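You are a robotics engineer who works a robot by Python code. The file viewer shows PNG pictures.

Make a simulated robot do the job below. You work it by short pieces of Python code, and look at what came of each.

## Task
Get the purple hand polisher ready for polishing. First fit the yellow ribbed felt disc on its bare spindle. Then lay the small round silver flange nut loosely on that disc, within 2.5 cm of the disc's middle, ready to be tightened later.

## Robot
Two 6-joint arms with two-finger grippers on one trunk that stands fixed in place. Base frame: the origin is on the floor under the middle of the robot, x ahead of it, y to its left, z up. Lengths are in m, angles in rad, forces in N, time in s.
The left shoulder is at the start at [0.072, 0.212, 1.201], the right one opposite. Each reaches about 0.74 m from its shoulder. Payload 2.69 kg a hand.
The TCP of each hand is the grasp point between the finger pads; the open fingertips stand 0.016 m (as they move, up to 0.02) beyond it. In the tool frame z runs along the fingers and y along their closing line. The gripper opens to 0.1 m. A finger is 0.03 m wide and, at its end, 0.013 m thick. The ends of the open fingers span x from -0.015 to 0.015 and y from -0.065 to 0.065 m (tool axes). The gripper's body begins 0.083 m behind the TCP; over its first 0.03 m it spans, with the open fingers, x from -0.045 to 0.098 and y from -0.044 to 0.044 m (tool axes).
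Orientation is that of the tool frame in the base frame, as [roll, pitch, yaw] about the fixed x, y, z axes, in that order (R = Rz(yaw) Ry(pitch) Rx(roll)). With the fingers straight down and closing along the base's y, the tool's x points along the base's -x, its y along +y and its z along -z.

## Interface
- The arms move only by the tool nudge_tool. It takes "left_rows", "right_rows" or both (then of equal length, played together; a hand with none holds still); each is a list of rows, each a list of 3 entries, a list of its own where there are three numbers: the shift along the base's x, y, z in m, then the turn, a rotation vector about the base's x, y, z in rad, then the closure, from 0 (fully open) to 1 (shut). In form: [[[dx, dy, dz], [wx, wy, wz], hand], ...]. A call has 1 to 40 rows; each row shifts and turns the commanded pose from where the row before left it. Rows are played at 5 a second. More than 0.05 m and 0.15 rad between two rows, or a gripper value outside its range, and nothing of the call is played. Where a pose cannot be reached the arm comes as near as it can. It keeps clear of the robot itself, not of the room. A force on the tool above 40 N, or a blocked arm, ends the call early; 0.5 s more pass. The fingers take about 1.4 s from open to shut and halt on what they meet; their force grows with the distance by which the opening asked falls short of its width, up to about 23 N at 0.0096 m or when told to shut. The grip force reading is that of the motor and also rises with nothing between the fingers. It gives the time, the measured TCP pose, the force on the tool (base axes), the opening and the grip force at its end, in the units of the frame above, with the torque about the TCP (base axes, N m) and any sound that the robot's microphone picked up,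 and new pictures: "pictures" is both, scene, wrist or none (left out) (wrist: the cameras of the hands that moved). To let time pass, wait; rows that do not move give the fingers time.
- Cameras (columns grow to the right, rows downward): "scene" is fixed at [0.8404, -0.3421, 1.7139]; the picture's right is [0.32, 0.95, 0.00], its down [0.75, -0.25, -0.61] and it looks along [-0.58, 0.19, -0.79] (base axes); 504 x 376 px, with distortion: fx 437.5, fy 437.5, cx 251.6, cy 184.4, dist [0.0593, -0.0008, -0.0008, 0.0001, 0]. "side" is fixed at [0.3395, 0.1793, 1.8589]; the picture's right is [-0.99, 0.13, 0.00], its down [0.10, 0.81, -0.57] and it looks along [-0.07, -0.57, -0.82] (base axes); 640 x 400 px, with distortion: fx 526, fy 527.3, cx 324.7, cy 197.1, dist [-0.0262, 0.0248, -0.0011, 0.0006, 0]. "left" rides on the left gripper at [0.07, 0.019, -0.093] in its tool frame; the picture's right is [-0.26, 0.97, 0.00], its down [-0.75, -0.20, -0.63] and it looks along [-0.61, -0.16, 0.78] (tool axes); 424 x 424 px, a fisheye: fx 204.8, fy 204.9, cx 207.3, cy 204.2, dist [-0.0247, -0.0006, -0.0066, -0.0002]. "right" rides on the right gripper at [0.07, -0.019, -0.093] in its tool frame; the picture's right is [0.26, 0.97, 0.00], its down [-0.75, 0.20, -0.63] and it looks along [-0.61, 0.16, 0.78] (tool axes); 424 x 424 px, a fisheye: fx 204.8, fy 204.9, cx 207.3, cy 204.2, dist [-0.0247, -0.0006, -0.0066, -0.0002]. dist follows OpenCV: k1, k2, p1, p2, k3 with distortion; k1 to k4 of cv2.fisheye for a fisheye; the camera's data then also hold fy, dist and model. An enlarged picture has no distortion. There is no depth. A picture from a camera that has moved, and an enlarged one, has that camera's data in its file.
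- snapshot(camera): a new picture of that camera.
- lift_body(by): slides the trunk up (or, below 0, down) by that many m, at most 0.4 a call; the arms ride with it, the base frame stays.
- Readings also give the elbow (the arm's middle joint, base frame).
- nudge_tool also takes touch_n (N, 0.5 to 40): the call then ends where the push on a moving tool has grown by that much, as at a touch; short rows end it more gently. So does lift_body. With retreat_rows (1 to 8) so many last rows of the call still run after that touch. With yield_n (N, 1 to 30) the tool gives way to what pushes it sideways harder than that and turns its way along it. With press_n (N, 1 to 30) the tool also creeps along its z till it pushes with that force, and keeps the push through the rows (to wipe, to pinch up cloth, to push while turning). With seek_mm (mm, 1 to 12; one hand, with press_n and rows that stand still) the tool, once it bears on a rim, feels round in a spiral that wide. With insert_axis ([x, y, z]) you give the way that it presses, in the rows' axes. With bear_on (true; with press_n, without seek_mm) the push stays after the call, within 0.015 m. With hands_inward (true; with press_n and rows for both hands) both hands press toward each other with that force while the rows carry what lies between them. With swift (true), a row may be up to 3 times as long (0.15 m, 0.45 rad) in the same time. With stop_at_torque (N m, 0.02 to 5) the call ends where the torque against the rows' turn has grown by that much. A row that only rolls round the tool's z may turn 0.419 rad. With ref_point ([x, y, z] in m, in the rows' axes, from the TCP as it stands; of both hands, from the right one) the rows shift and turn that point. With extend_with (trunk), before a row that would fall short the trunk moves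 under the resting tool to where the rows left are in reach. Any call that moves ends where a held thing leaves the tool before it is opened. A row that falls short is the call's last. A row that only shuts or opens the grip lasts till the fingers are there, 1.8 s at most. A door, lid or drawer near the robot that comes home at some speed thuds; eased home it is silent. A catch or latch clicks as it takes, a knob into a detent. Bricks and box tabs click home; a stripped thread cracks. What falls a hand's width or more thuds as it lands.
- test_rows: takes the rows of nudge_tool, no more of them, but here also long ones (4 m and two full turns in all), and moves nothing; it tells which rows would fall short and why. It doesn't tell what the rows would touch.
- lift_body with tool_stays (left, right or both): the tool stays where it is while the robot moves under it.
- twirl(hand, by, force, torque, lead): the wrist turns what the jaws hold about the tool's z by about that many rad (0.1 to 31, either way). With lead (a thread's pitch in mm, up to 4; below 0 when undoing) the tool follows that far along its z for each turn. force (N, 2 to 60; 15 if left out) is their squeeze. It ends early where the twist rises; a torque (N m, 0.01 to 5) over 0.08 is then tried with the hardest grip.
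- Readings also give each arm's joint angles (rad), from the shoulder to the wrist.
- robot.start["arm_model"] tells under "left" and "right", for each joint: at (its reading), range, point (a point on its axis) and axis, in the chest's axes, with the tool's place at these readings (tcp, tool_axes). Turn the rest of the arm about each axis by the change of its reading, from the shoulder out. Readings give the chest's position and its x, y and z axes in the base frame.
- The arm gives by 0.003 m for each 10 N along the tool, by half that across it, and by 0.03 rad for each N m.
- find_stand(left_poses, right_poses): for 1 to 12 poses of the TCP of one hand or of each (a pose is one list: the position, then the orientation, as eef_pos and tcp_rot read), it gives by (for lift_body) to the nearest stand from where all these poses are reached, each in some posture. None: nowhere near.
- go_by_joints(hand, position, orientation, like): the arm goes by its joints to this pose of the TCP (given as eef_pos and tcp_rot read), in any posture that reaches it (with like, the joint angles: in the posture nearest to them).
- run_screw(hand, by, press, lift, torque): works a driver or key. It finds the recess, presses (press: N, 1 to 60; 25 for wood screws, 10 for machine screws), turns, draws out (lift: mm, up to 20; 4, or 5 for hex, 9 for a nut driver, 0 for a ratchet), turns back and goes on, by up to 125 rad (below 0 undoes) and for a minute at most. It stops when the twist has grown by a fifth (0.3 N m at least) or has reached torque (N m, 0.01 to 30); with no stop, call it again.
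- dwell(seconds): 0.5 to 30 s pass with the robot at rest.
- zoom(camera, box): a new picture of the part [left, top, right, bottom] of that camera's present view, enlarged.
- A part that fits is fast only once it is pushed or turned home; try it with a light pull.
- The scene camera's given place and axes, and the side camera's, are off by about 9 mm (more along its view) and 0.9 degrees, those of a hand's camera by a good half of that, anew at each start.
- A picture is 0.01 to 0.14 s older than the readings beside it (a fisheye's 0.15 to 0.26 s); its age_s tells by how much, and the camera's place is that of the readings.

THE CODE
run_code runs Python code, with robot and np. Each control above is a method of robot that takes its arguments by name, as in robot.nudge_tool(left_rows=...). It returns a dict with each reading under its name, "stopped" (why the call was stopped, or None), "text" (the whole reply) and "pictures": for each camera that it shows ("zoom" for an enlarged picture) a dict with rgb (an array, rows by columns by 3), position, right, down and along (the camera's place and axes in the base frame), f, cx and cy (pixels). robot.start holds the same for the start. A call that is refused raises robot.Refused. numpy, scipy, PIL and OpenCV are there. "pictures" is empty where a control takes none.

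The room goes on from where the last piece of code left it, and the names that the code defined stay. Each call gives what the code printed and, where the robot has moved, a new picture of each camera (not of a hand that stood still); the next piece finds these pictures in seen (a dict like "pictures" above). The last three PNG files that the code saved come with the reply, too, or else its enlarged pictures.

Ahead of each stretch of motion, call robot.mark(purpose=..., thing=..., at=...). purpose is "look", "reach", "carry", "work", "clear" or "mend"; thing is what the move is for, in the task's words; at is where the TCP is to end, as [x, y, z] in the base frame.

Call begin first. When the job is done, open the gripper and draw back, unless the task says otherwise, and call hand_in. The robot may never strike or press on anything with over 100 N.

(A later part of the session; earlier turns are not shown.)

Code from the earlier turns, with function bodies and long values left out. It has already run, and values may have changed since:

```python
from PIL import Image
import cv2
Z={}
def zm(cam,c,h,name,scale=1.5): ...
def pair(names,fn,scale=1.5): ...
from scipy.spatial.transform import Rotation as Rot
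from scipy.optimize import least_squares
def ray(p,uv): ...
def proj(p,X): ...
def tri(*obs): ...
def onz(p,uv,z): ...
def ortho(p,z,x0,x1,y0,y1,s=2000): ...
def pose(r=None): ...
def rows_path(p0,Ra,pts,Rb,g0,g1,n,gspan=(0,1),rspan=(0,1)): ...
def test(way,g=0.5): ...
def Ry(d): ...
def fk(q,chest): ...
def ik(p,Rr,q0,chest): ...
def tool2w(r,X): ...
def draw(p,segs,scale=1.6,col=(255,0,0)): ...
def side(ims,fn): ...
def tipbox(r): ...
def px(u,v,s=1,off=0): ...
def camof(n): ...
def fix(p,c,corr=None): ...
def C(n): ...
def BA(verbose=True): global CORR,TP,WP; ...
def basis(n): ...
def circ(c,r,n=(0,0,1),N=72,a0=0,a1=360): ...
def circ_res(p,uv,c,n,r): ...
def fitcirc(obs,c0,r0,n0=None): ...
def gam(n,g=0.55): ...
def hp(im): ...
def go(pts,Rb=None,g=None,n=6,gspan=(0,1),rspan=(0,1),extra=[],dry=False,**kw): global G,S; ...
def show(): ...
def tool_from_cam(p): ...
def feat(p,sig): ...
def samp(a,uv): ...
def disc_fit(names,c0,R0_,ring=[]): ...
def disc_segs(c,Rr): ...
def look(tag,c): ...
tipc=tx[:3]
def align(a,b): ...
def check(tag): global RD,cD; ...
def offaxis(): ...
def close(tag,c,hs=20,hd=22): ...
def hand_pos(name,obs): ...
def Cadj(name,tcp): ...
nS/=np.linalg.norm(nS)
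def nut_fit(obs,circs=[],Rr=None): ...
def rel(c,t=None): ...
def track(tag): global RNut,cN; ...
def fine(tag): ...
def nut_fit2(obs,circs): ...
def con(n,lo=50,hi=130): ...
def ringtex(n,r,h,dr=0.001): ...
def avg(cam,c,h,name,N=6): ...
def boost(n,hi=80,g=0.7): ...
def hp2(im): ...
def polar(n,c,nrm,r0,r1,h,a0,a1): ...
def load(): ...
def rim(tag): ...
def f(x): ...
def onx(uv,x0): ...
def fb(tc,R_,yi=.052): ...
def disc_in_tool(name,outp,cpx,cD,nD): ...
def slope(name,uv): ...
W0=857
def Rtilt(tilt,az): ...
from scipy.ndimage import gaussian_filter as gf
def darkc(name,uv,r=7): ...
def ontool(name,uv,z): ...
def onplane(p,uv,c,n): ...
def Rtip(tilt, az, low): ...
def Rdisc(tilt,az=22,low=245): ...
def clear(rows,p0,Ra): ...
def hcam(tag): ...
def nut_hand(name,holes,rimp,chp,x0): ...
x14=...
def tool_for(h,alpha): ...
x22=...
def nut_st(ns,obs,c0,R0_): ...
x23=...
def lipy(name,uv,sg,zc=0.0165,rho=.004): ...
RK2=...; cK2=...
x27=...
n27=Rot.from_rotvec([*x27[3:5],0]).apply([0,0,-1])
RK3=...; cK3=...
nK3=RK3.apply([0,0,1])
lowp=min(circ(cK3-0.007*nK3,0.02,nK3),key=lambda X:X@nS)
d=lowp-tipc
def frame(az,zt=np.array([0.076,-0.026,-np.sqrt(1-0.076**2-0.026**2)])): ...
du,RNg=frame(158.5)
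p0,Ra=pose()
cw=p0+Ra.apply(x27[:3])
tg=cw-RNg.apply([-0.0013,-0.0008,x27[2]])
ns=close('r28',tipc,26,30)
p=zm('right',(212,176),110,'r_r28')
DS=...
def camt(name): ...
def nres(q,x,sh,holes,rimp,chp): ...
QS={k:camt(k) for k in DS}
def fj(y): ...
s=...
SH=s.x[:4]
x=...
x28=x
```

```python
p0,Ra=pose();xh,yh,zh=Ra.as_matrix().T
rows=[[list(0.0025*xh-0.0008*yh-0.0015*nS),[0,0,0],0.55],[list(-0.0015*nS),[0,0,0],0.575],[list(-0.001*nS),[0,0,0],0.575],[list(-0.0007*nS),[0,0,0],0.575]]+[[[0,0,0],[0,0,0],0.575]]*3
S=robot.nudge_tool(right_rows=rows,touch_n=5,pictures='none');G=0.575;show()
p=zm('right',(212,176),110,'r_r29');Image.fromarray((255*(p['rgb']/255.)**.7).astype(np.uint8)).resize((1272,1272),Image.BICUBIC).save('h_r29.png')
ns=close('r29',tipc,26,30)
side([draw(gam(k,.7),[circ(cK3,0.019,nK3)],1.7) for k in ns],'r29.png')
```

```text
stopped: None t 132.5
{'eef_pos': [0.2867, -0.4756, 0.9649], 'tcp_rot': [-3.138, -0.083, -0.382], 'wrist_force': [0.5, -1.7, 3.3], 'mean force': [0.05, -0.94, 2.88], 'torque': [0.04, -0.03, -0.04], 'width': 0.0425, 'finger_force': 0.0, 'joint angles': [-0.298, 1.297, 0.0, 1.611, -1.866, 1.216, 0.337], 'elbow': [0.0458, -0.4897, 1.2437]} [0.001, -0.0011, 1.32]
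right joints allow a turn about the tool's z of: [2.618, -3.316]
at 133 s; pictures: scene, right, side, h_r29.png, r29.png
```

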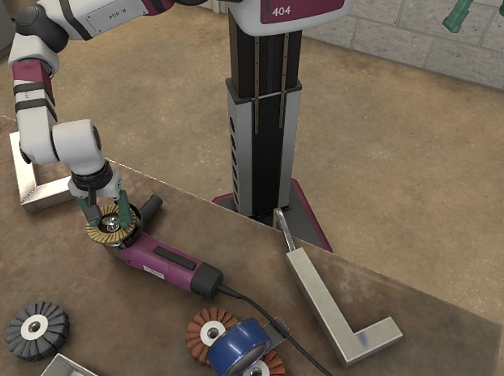

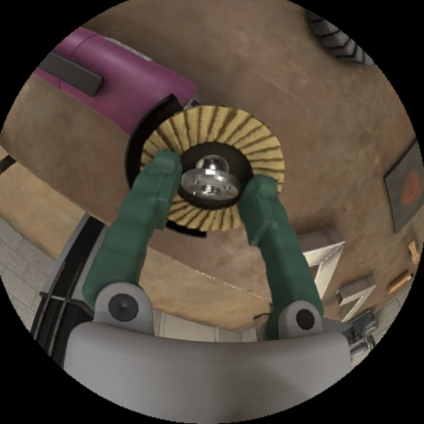

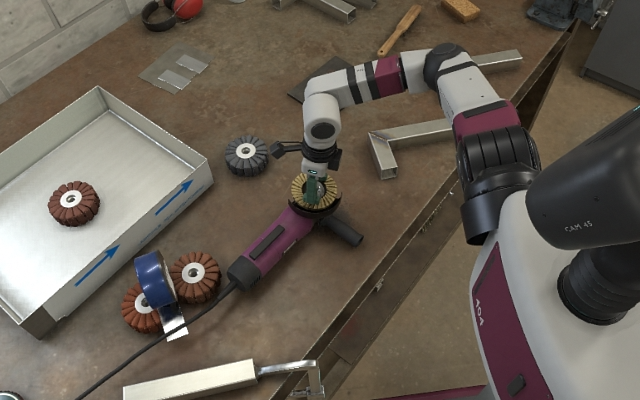

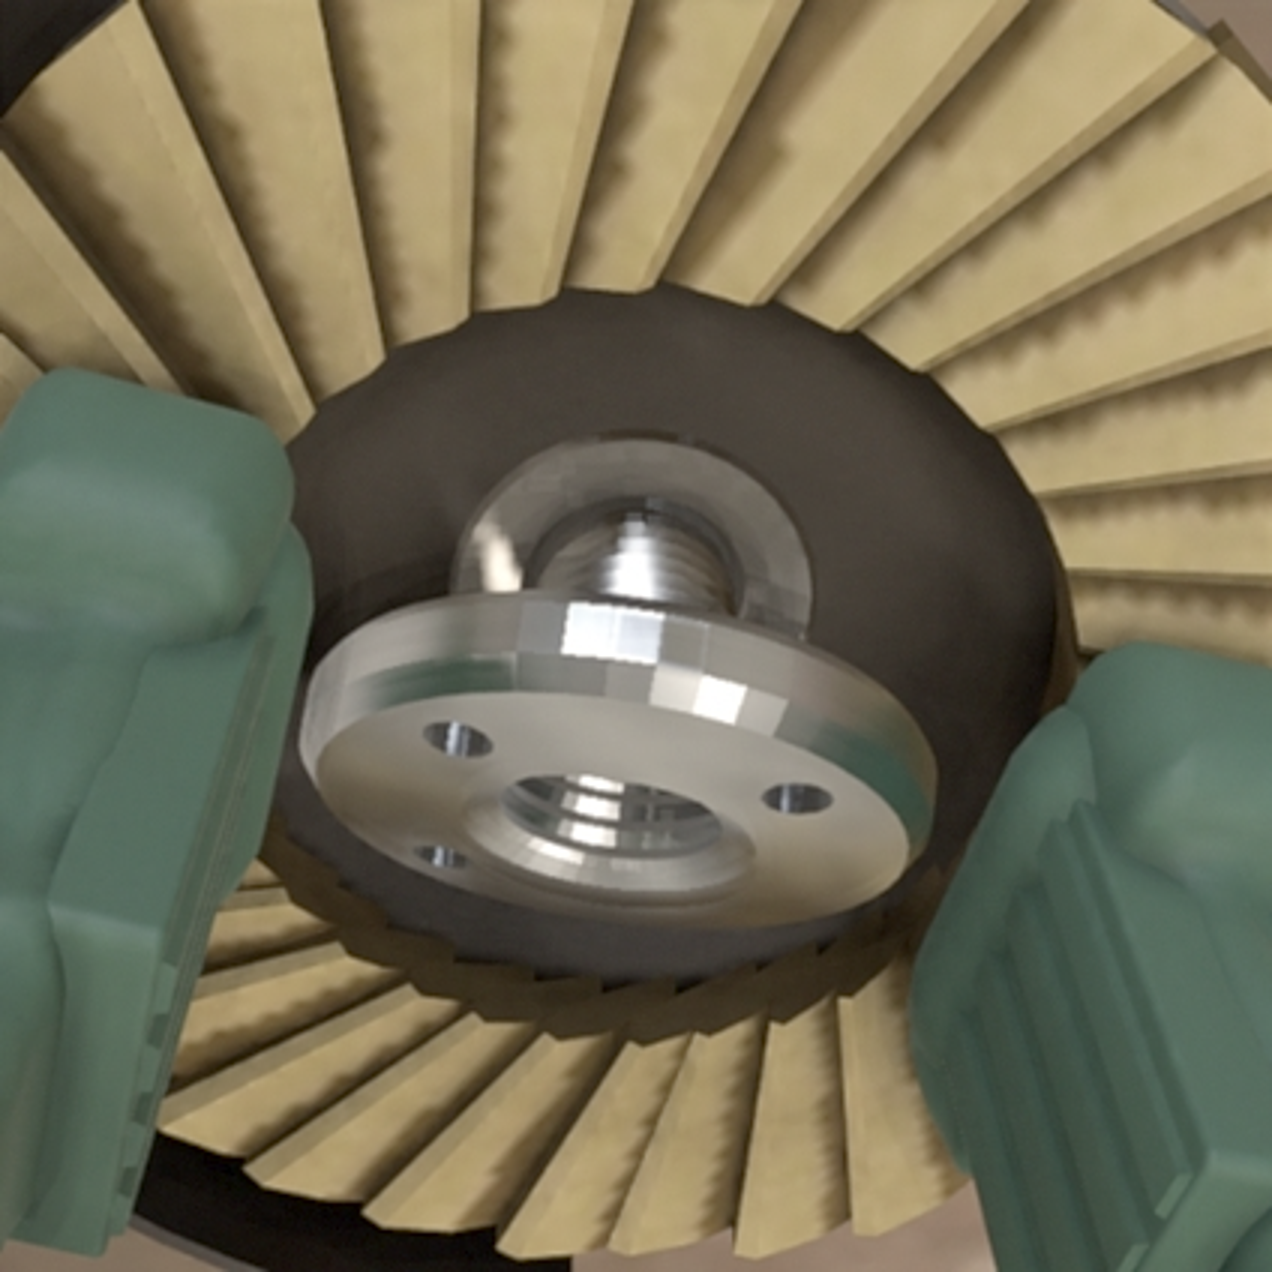

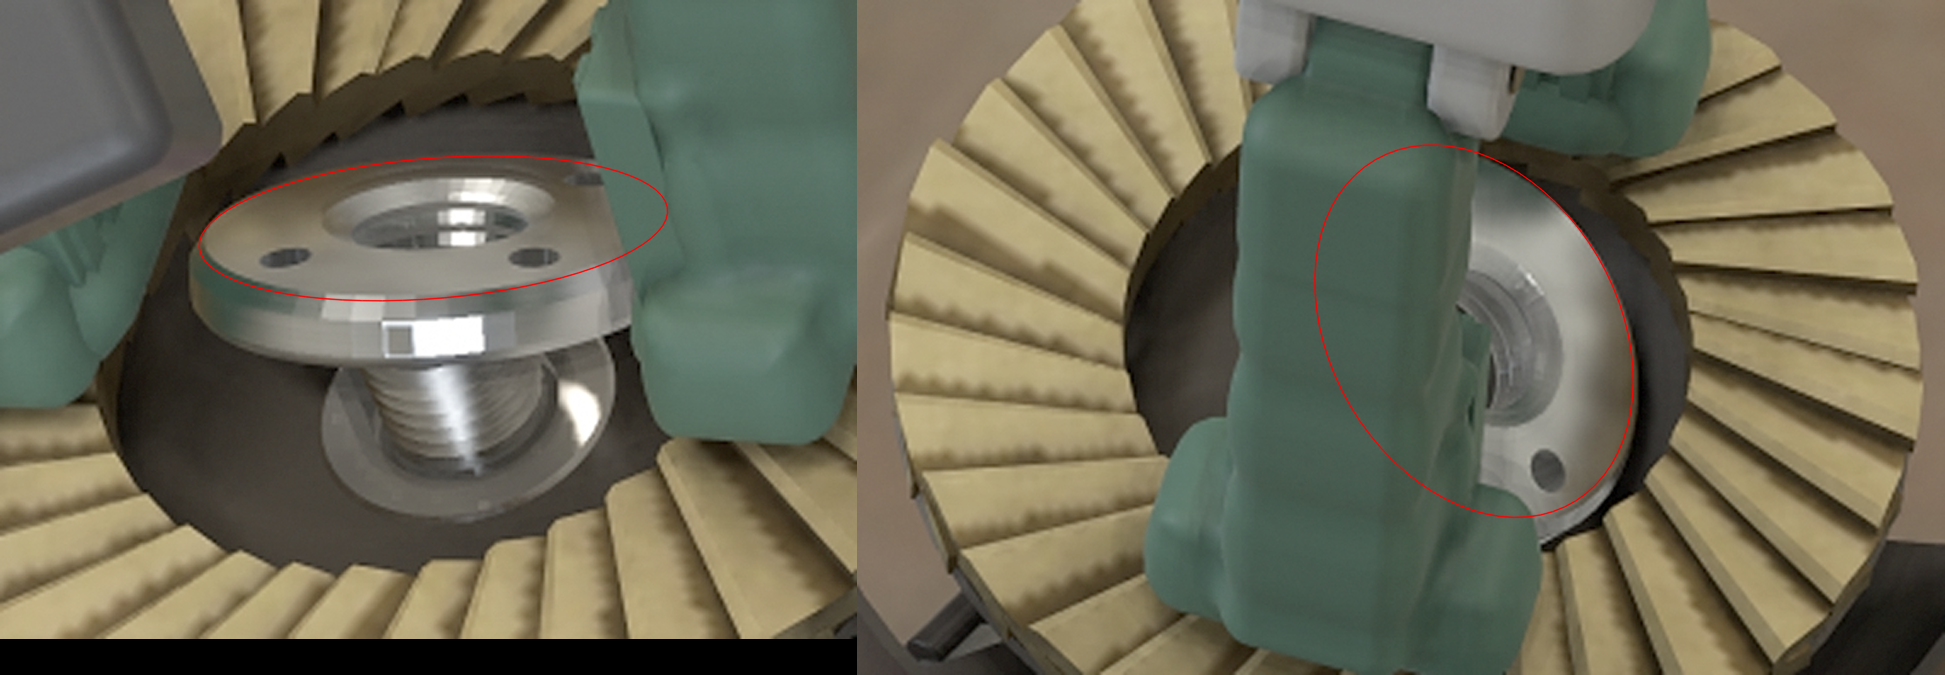

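```python
def nfit(name,holes,rimp,chp,x0):
    q=camt(name);s=least_squares(lambda x:nres(q,x,SH,holes,rimp,chp),x0,x_scale=[.001]*3+[.02]*3);x=s.x
    n=Rot.from_rotvec([*x[3:5],0]).apply([0,0,-1]);print(name,(x[:3]*1000).round(2),'tilt',np.degrees(np.arccos(-n[2])).round(1),'low',(np.degrees(np.arctan2(n[1],n[0]))%360).round(1),'rms',(np.sqrt((s.fun**2).mean())*1000).round(2));return x
x29=nfit('r_r29',[(440,856),(458,739),(797,798)],[(316,770),(360,722),(470,692),(610,696),(775,737),(870,790),(907,848),(870,900),(770,926),(680,927),(490,895),(380,845)],[(465,815),(505,782),(595,772),(695,795),(755,855),(715,885),(635,892),(525,872)],x28)
for zc in (0.018,0.020):print(zc,[tuple(map(float,lipy('r_r29',u,-1,zc))) for u in [(313,600),(287,720),(258,850)]],[tuple(map(float,lipy('r_r29',u,1,zc))) for u in [(1012,757),(968,850),(922,945)]])
p=zm('right',(184,182),24,'r_r29a');q=zm('right',(240,192),24,'r_r29b')
side([cv2.resize((255*(i['rgb']/255.)**.7).astype(np.uint8),None,fx=2,fy=2,interpolation=cv2.INTER_CUBIC) for i in (p,q)],'h_r29ab.png');load()
```

```text
r_r29 [-3.57 -0.76 22.19] tilt 34.1 low 179.8 rms 0.1
0.018 [(9.7, -22.1), (1.4, -22.1), (-8.3, -22.1)] [(10.3, 20.6), (3.2, 20.6), (-4.6, 20.6)]
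0.02 [(8.6, -22.1), (0.1, -22.0), (-9.8, -22.0)] [(9.1, 21.5), (1.9, 21.5), (-6.0, 21.4)]
F [ 0.5 -1.7  3.6] centre of pressure mm [ 2.8 23.4] Tz -0.037
at 133 s; pictures: h_r29ab.png
```

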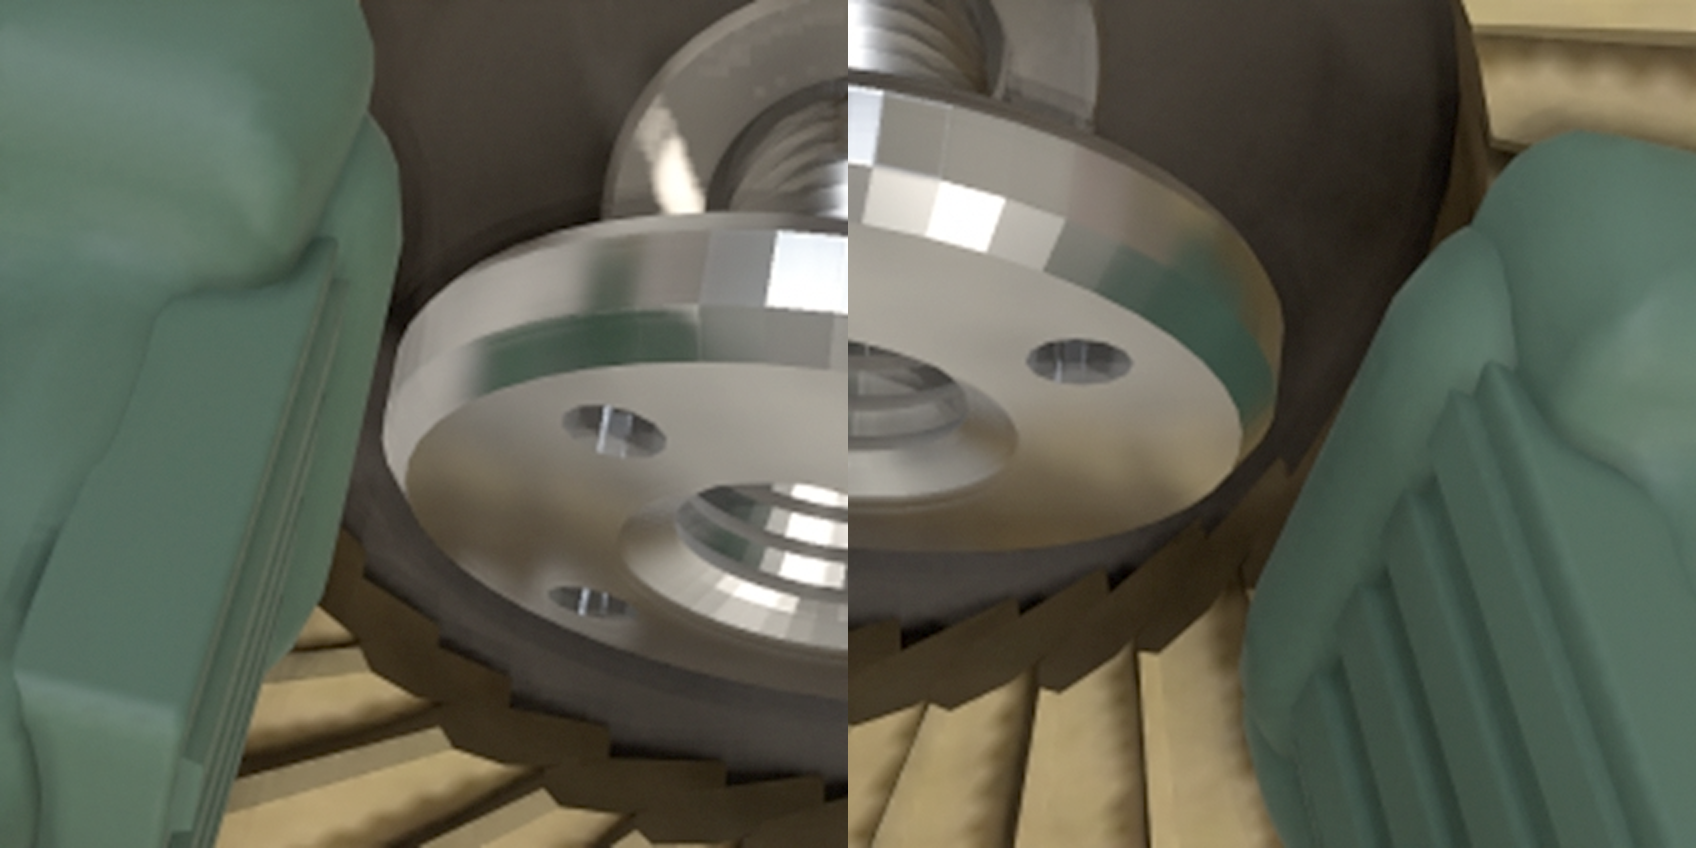

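```python
p0,Ra=pose();xh,yh,zh=Ra.as_matrix().T
w=np.cross(zh,-yh)*0.007
rows=[[list(0.0008*nS-0.0001*yh),list(w),G]]+[[[0,0,0],[0,0,0],G]]*4
S=robot.nudge_tool(right_rows=rows,pictures='none');show();load()
def shift_vs(a,b,box):
    A_=Z[a]['rgb'].astype(np.float32).mean(2);B_=Z[b]['rgb'].astype(np.float32).mean(2);u0,v0,u1,v1=box
    m=np.zeros(A_.shape,np.uint8);m[v0:v1,u0:u1]=1
    T_=(A_-gf(A_,4))[v0:v1,u0:u1];wm=np.float32([[1,0,u0],[0,1,v0]])
    cc_,wm=cv2.findTransformECC(T_,B_-gf(B_,4),wm,cv2.MOTION_AFFINE,(3,200,1e-6),None,3)
    return cc_,(lambda u:(wm@np.r_[px(*u,3)-[u0,v0],1]+.5)*3-.5)
P29=([(440,856),(458,739),(797,798)],[(316,770),(360,722),(470,692),(610,696),(775,737),(870,790),(907,848),(870,900),(770,926),(680,927),(490,895),(380,845)],[(465,815),(505,782),(595,772),(695,795),(755,855),(715,885),(635,892),(525,872)])
def retrack(tag):
    p=zm('right',(212,176),110,'r_'+tag);Image.fromarray((255*(p['rgb']/255.)**.7).astype(np.uint8)).resize((1272,1272),Image.BICUBIC).save('h_'+tag+'.png')
    cc_,f_=shift_vs('r_r29','r_'+tag,(106,190,304,312));print('match',round(cc_,2))
    return nfit('r_'+tag,*[[f_(u) for u in L_] for L_ in P29],x29)
x30=retrack('r30')
```

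```text
stopped: None t 133.6
{'eef_pos': [0.2865, -0.4744, 0.9662], 'tcp_rot': [-3.128, -0.083, -0.381], 'wrist_force': [0.7, -0.2, 0.8], 'mean force': [-0.15, 0.07, 0.66], 'torque': [-0.03, 0.01, 0.03], 'width': 0.0425, 'finger_force': 0.1, 'joint angles': [-0.302, 1.299, 0.0, 1.609, -1.855, 1.211, 0.332], 'elbow': [0.0432, -0.4896, 1.2428]} [0.0013, -0.0013, 1.3199]
right joints allow a turn about the tool's z of: [2.618, -3.316]
F [ 0.7 -0.2  1.1] centre of pressure mm [-27.  -22.2] Tz 0.03
match 0.98
r_r30 [-3.25  0.55 22.18] tilt 34.0 low 180.0 rms 0.1
at 134 s; pictures: scene, side, h_r30.png
```

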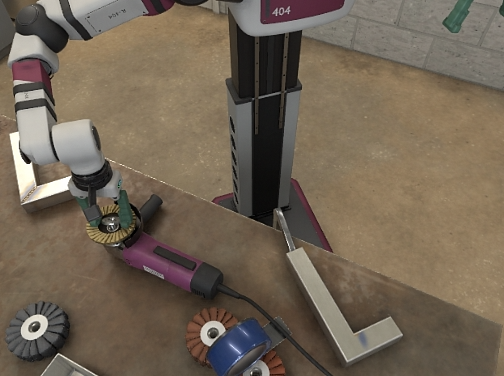

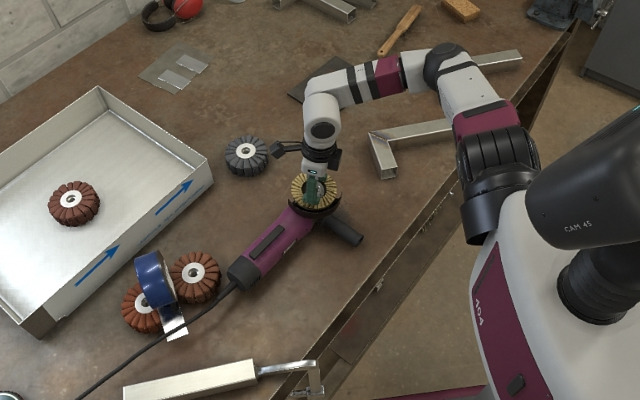

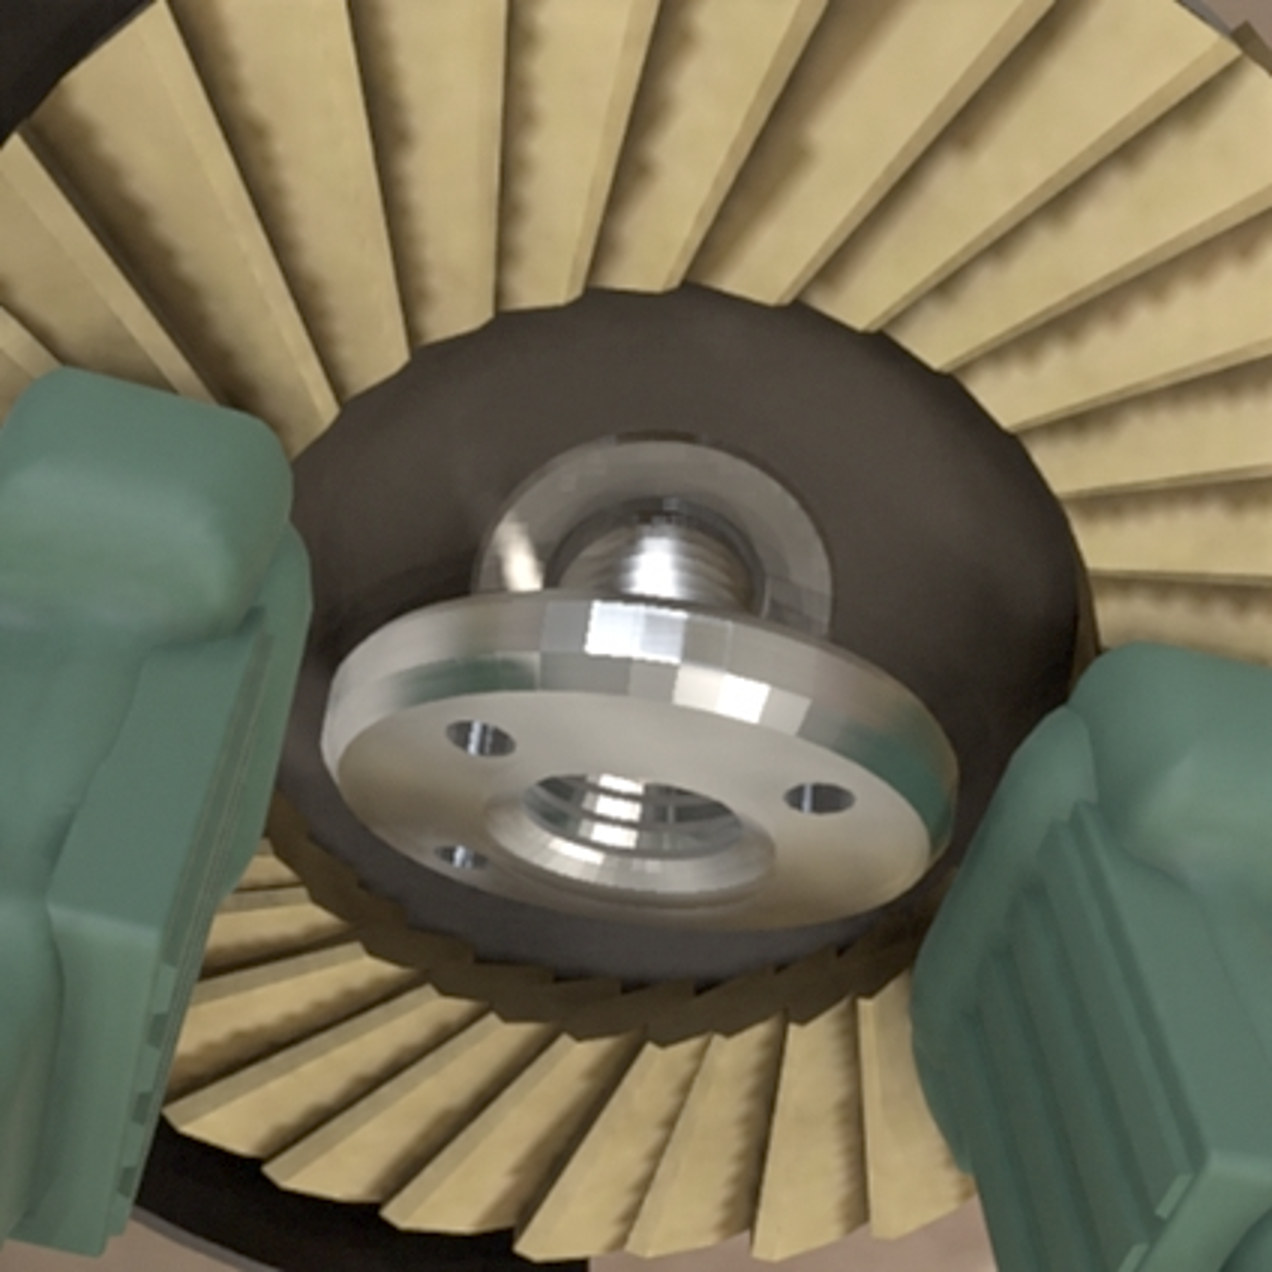

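```python
rows=[[list(0.0007*yh),[0,0,0],G]]+[[[0,0,0],[0,0,0],G]]*3
S=robot.nudge_tool(right_rows=rows,pictures='none');show();load()
x31=retrack('r31')
```

```text
stopped: None t 134.5
{'eef_pos': [0.2861, -0.4745, 0.9661], 'tcp_rot': [-3.13, -0.083, -0.378], 'wrist_force': [1.1, 1.0, 2.8], 'mean force': [1.41, 0.04, 2.52], 'torque': [-0.05, 0.02, -0.01], 'width': 0.0425, 'finger_force': 0.1, 'joint angles': [-0.305, 1.3, 0.0, 1.611, -1.855, 1.206, 0.33], 'elbow': [0.0433, -0.4889, 1.2431]} [0.0008, 0.0002, 1.3192]
right joints allow a turn about the tool's z of: [2.618, -3.316]
F [1.1 1.  3.1] centre of pressure mm [-17.4 -23.6] Tz -0.013
Traceback (most recent call last):
  File "code131", line 3, in <module>
    x31=retrack('r31')
  File "code130", line 14, in retrack
    cc_,f_=shift_vs('r_r29','r_'+tag,(106,190,304,312));print('match',round(cc_,2))
           ~~~~~~~~^^^^^^^^^^^^^^^^^^^^^^^^^^^^^^^^^^^^
  File "code130", line 9, in shift_vs
    cc_,wm=cv2.findTransformECC(T_,B_-gf(B_,4),wm,cv2.MOTION_AFFINE,(3,200,1e-6),None,3)
           ~~~~~~~~~~~~~~~~~~~~^^^^^^^^^^^^^^^^^^^^^^^^^^^^^^^^^^^^^^^^^^^^^^^^^^^^^^^^^
cv2.error: OpenCV(4.12.0) /io/opencv/modules/video/src/ecc.cpp:589: error: (-7:Iterations do not converge) The algorithm stopped before its convergence. The correlation is going to be minimized. Images may be uncorrelated or non-overlapped in function 'findTransformECC'
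at 135 s; pictures: scene, side, h_r31.png
```

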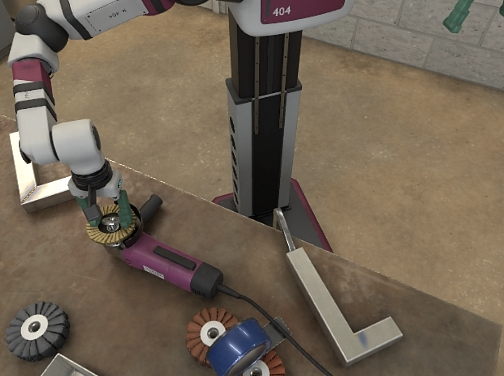

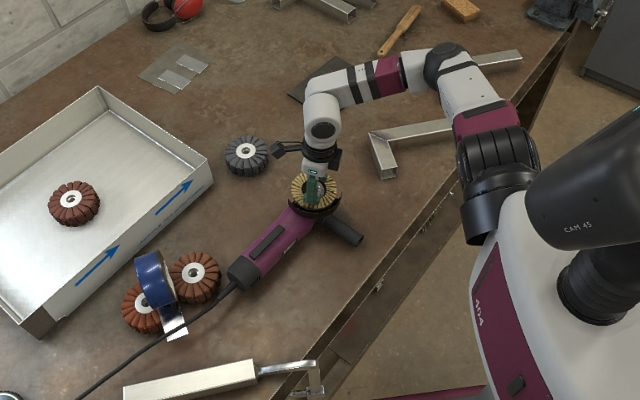

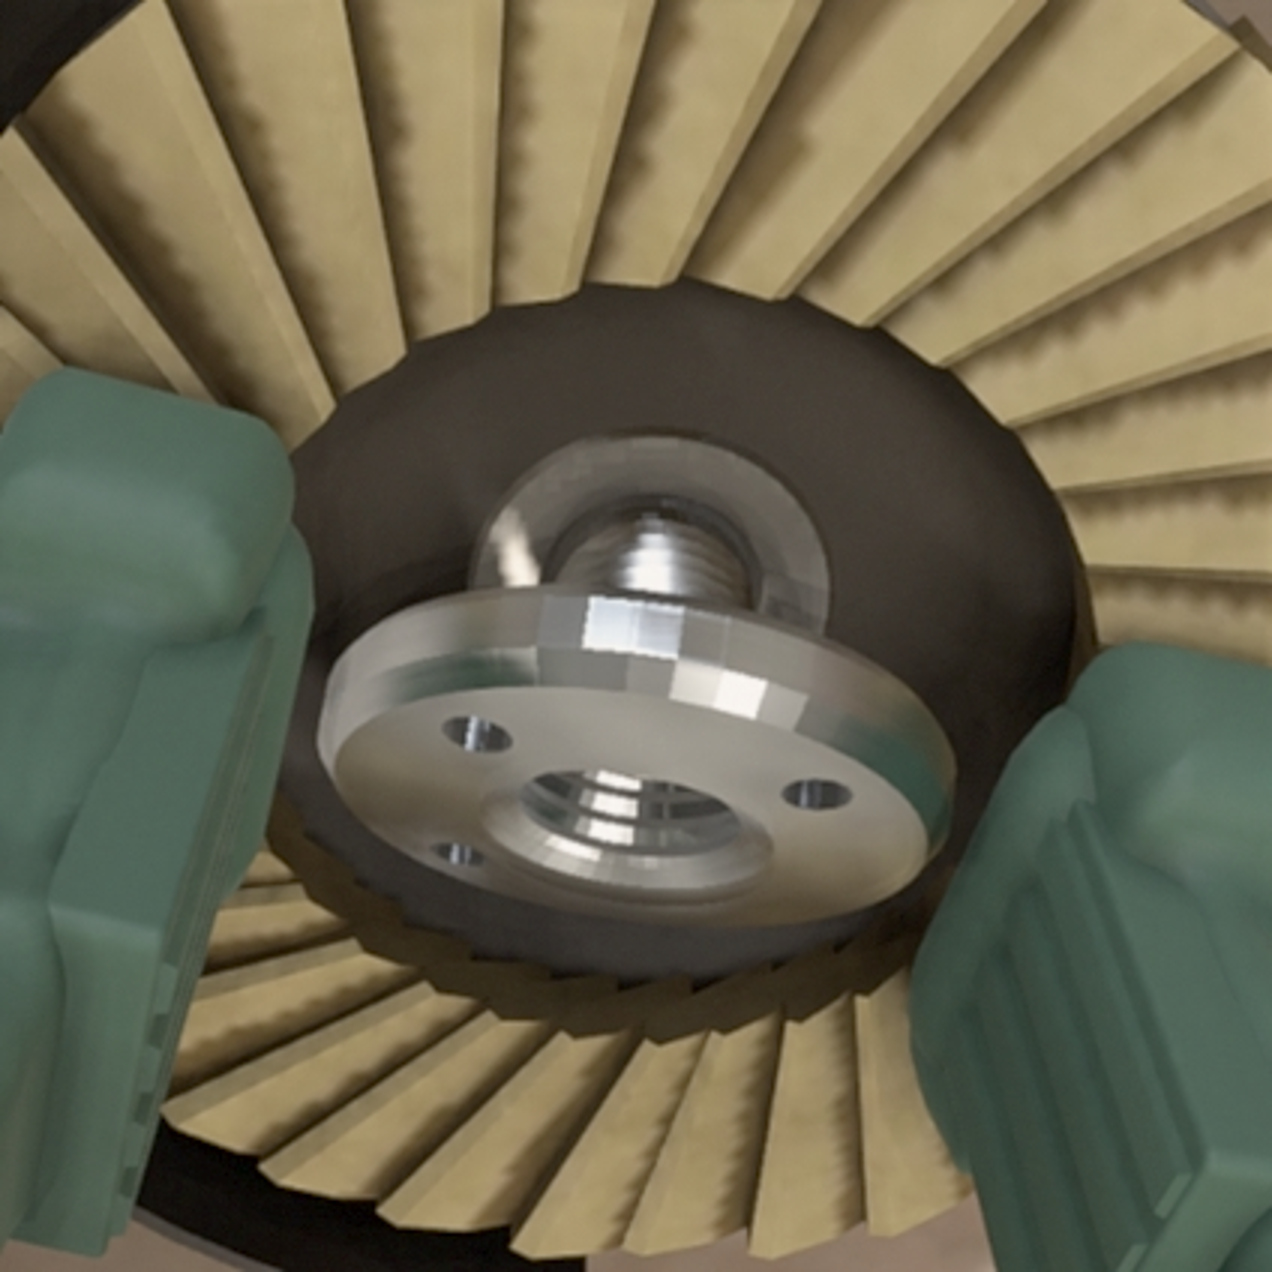

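```python
rows=[[[0,0,0],[0,0,0],0.607]]*4
S=robot.nudge_tool(right_rows=rows,pictures='none');G=0.607;show();load()
def shift_vs(a,b,box):
    A_=Z[a]['rgb'].astype(np.float32).mean(2);B_=Z[b]['rgb'].astype(np.float32).mean(2);u0,v0,u1,v1=box
    T_=(A_-gf(A_,4))[v0:v1,u0:u1];Bf=B_-gf(B_,4)
    _,_,_,loc=cv2.minMaxLoc(cv2.matchTemplate(Bf,T_,cv2.TM_CCOEFF_NORMED));wm=np.float32([[1,0,loc[0]],[0,1,loc[1]]])
    cc_,wm=cv2.findTransformECC(T_,Bf,wm,cv2.MOTION_AFFINE,(3,200,1e-6),None,3)
    return cc_,(lambda u:(wm@np.r_[px(*u,3)-[u0,v0],1]+.5)*3-.5)
def retrack(tag):
    p=zm('right',(212,176),110,'r_'+tag);Image.fromarray((255*(p['rgb']/255.)**.7).astype(np.uint8)).resize((1272,1272),Image.BICUBIC).save('h_'+tag+'.png')
    cc_,f_=shift_vs('r_r29','r_'+tag,(112,196,300,310));print('match',round(cc_,2))
    return nfit('r_'+tag,*[[f_(u) for u in L_] for L_ in P29],x29)
x32=retrack('r32')
```

```text
stopped: None t 135.5
{'eef_pos': [0.286, -0.4763, 0.9655], 'tcp_rot': [-3.132, -0.083, -0.378], 'wrist_force': [0.7, -1.7, 0.9], 'mean force': [0.52, -0.46, 2.27], 'torque': [-0.03, 0.01, 0.02], 'width': 0.0393, 'finger_force': 0.0, 'joint angles': [-0.305, 1.3, 0.0, 1.611, -1.857, 1.206, 0.33], 'elbow': [0.0432, -0.4888, 1.245]} [0.0006, -0.0003, 1.3191]
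right joints allow a turn about the tool's z of: [2.618, -3.316]
F [ 0.7 -1.7  1.2] centre of pressure mm [-25.   10.8] Tz 0.023
match 0.96
r_r32 [-2.59 -0.67 21.95] tilt 34.0 low 179.6 rms 0.1
at 136 s; pictures: scene, right, side, h_r32.png
```

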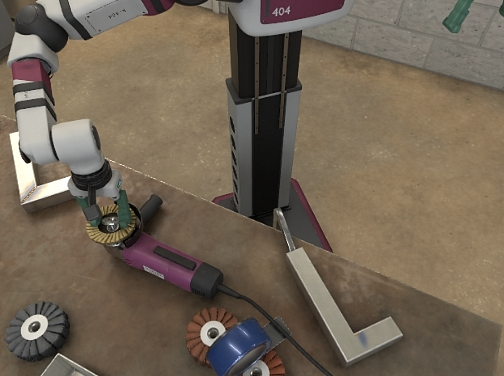

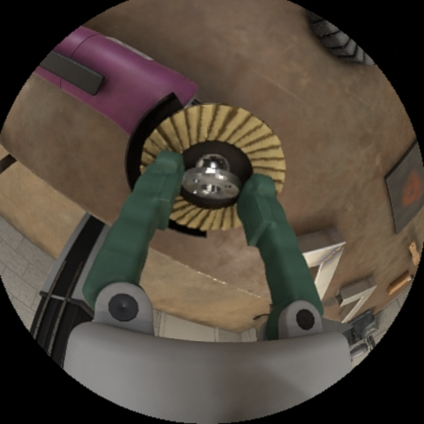

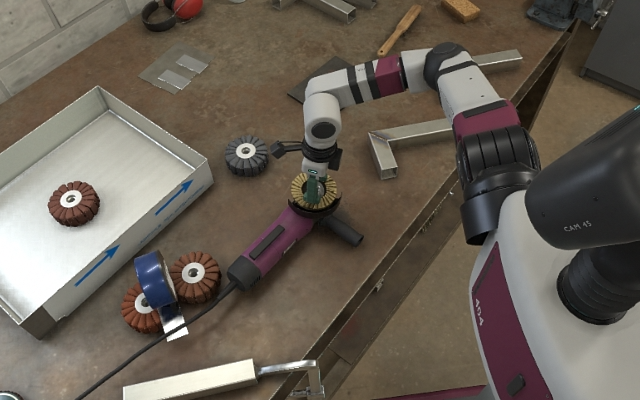

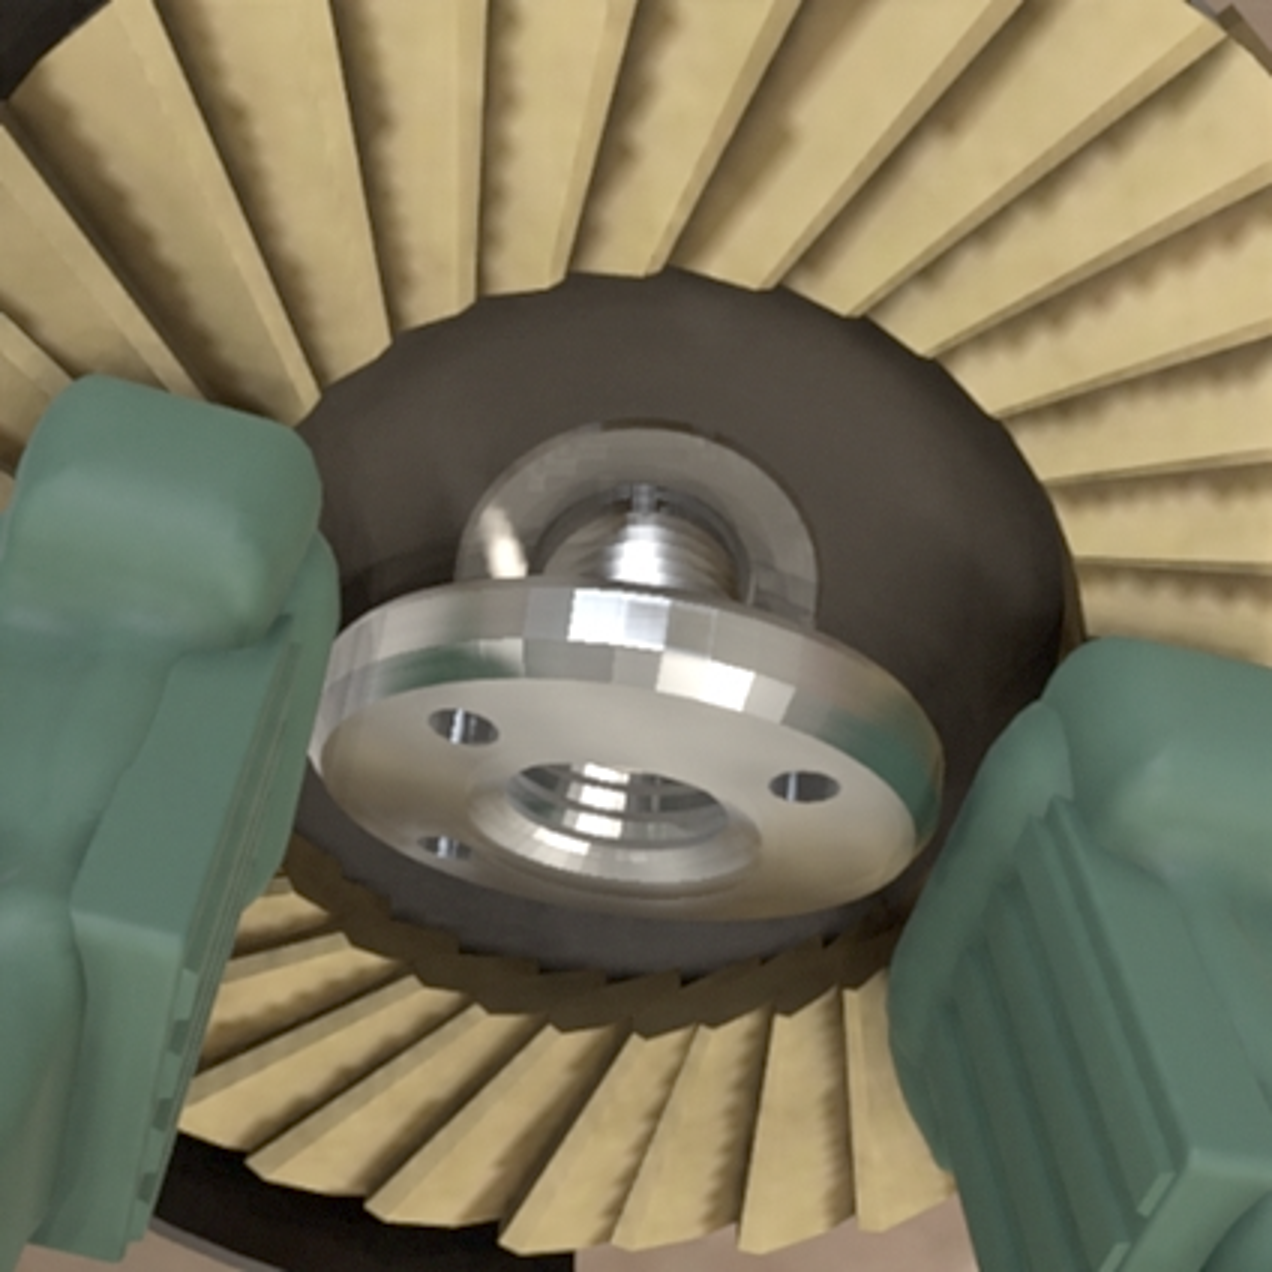

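```python
rows=[[list(0.0006*nS),[0,0,0],G]]+[[[0,0,0],[0,0,0],G]]*3
S=robot.nudge_tool(right_rows=rows,pictures='none');show();load()
x33=retrack('r33')
```

```text
stopped: None t 136.4
{'eef_pos': [0.2855, -0.4752, 0.9665], 'tcp_rot': [-3.13, -0.083, -0.378], 'wrist_force': [0.3, -0.6, 0.0], 'mean force': [0.01, 0.01, 0.02], 'torque': [-0.01, 0.0, -0.02], 'width': 0.0393, 'finger_force': 0.0, 'joint angles': [-0.307, 1.306, 0.0, 1.611, -1.852, 1.204, 0.332], 'elbow': [0.0415, -0.4892, 1.2448]} [-0.0004, -0.0001, 1.3204]
right joints allow a turn about the tool's z of: [2.618, -3.316]
F [ 0.3 -0.6  0.3] centre of pressure mm [-27.  17.] Tz -0.019
match 0.97
r_r33 [-2.99 -0.46 23.01] tilt 34.0 low 179.7 rms 0.1
at 136 s; pictures: scene, side, h_r33.png
```

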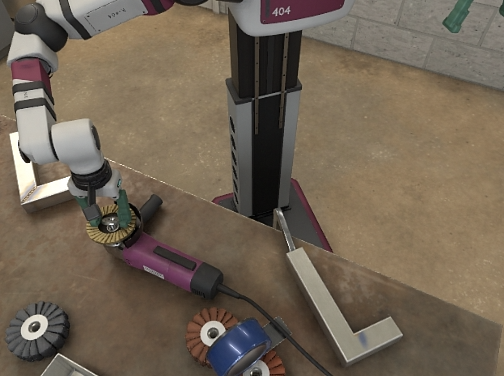

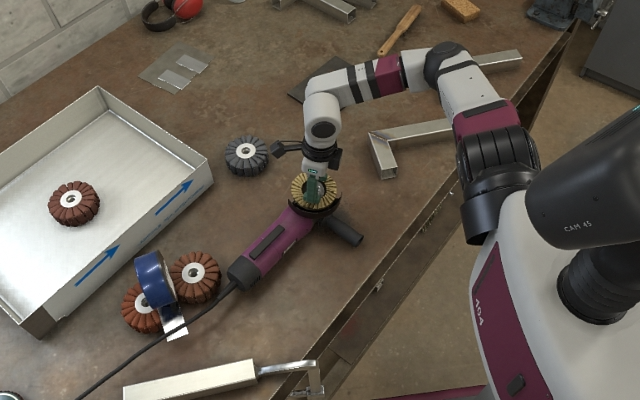

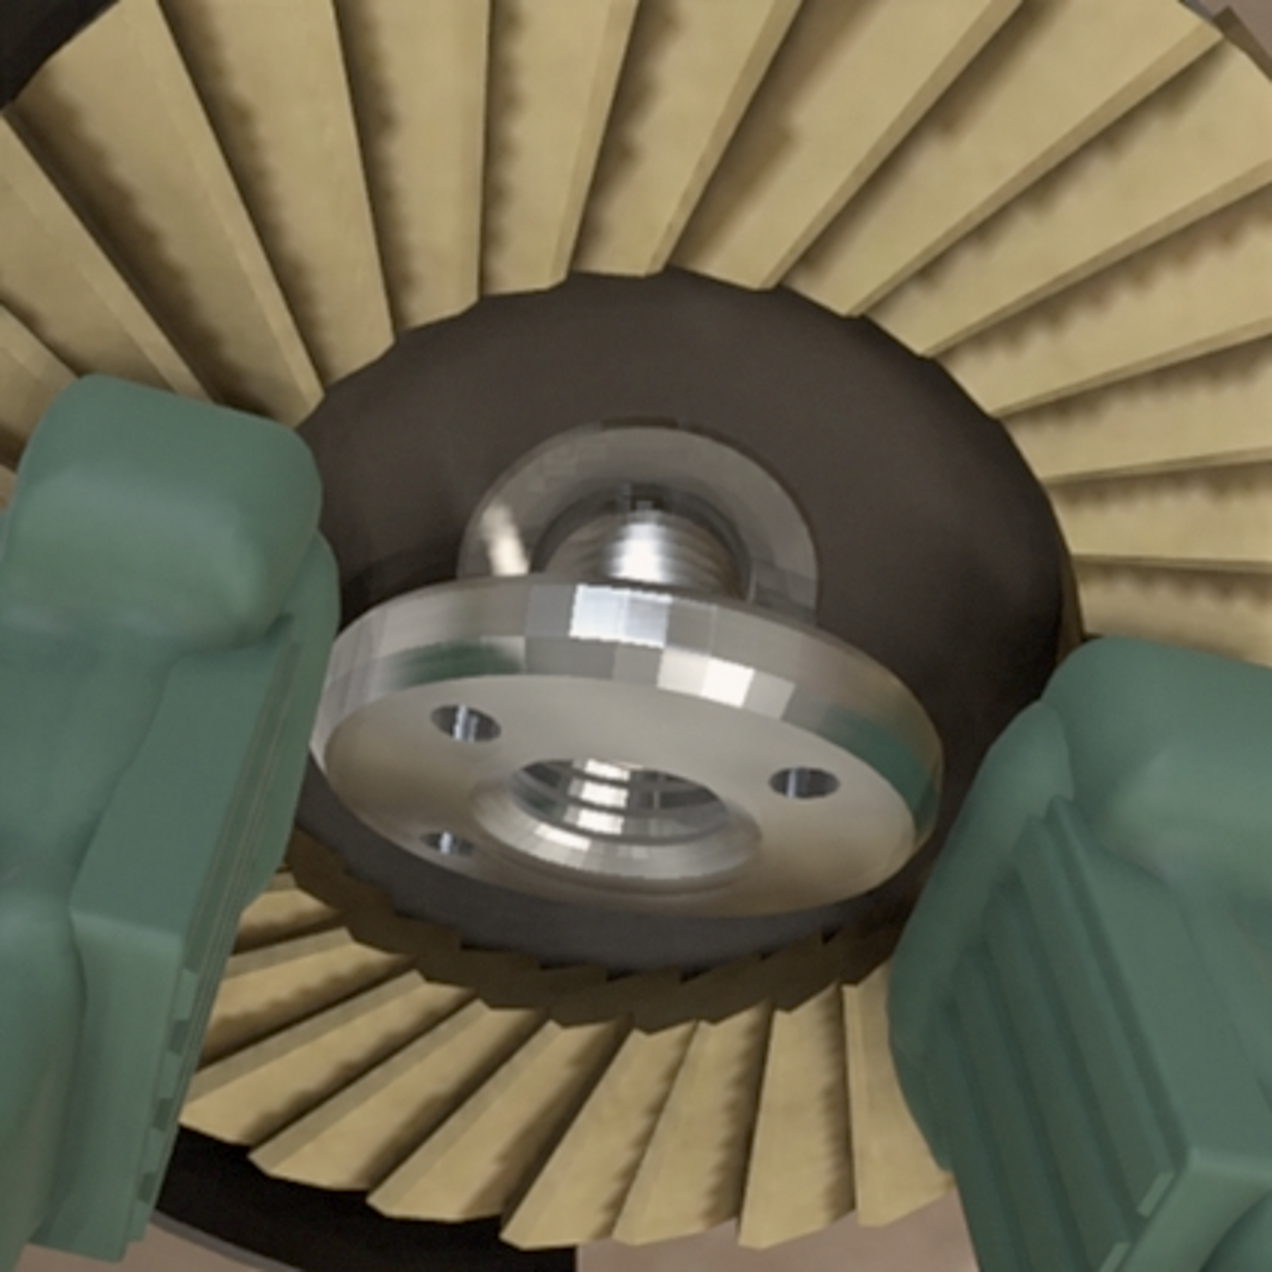

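```python
rows=[[list(-0.0005*nS-0.00015*yh),[0,0,0],G]]+[[[0,0,0],[0,0,0],G]]*3
S=robot.nudge_tool(right_rows=rows,pictures='none');show();load()
x34=retrack('r34')
```

```text
stopped: None t 137.3
{'eef_pos': [0.2851, -0.4757, 0.9661], 'tcp_rot': [-3.13, -0.083, -0.378], 'wrist_force': [0.0, -0.4, 0.7], 'mean force': [0.08, 0.05, 0.37], 'torque': [-0.04, 0.01, -0.05], 'width': 0.0393, 'finger_force': 0.0, 'joint angles': [-0.305, 1.3, 0.0, 1.609, -1.855, 1.206, 0.33], 'elbow': [0.0447, -0.4895, 1.2437]} [-0.0005, -0.0, 1.3204]
right joints allow a turn about the tool's z of: [2.618, -3.316]
F [ 0.  -0.4  1. ] centre of pressure mm [-12.1 -29.5] Tz -0.049
match 0.97
r_r34 [-2.87 -0.53 22.05] tilt 33.9 low 179.6 rms 0.1
at 137 s; pictures: scene, side, h_r34.png
```

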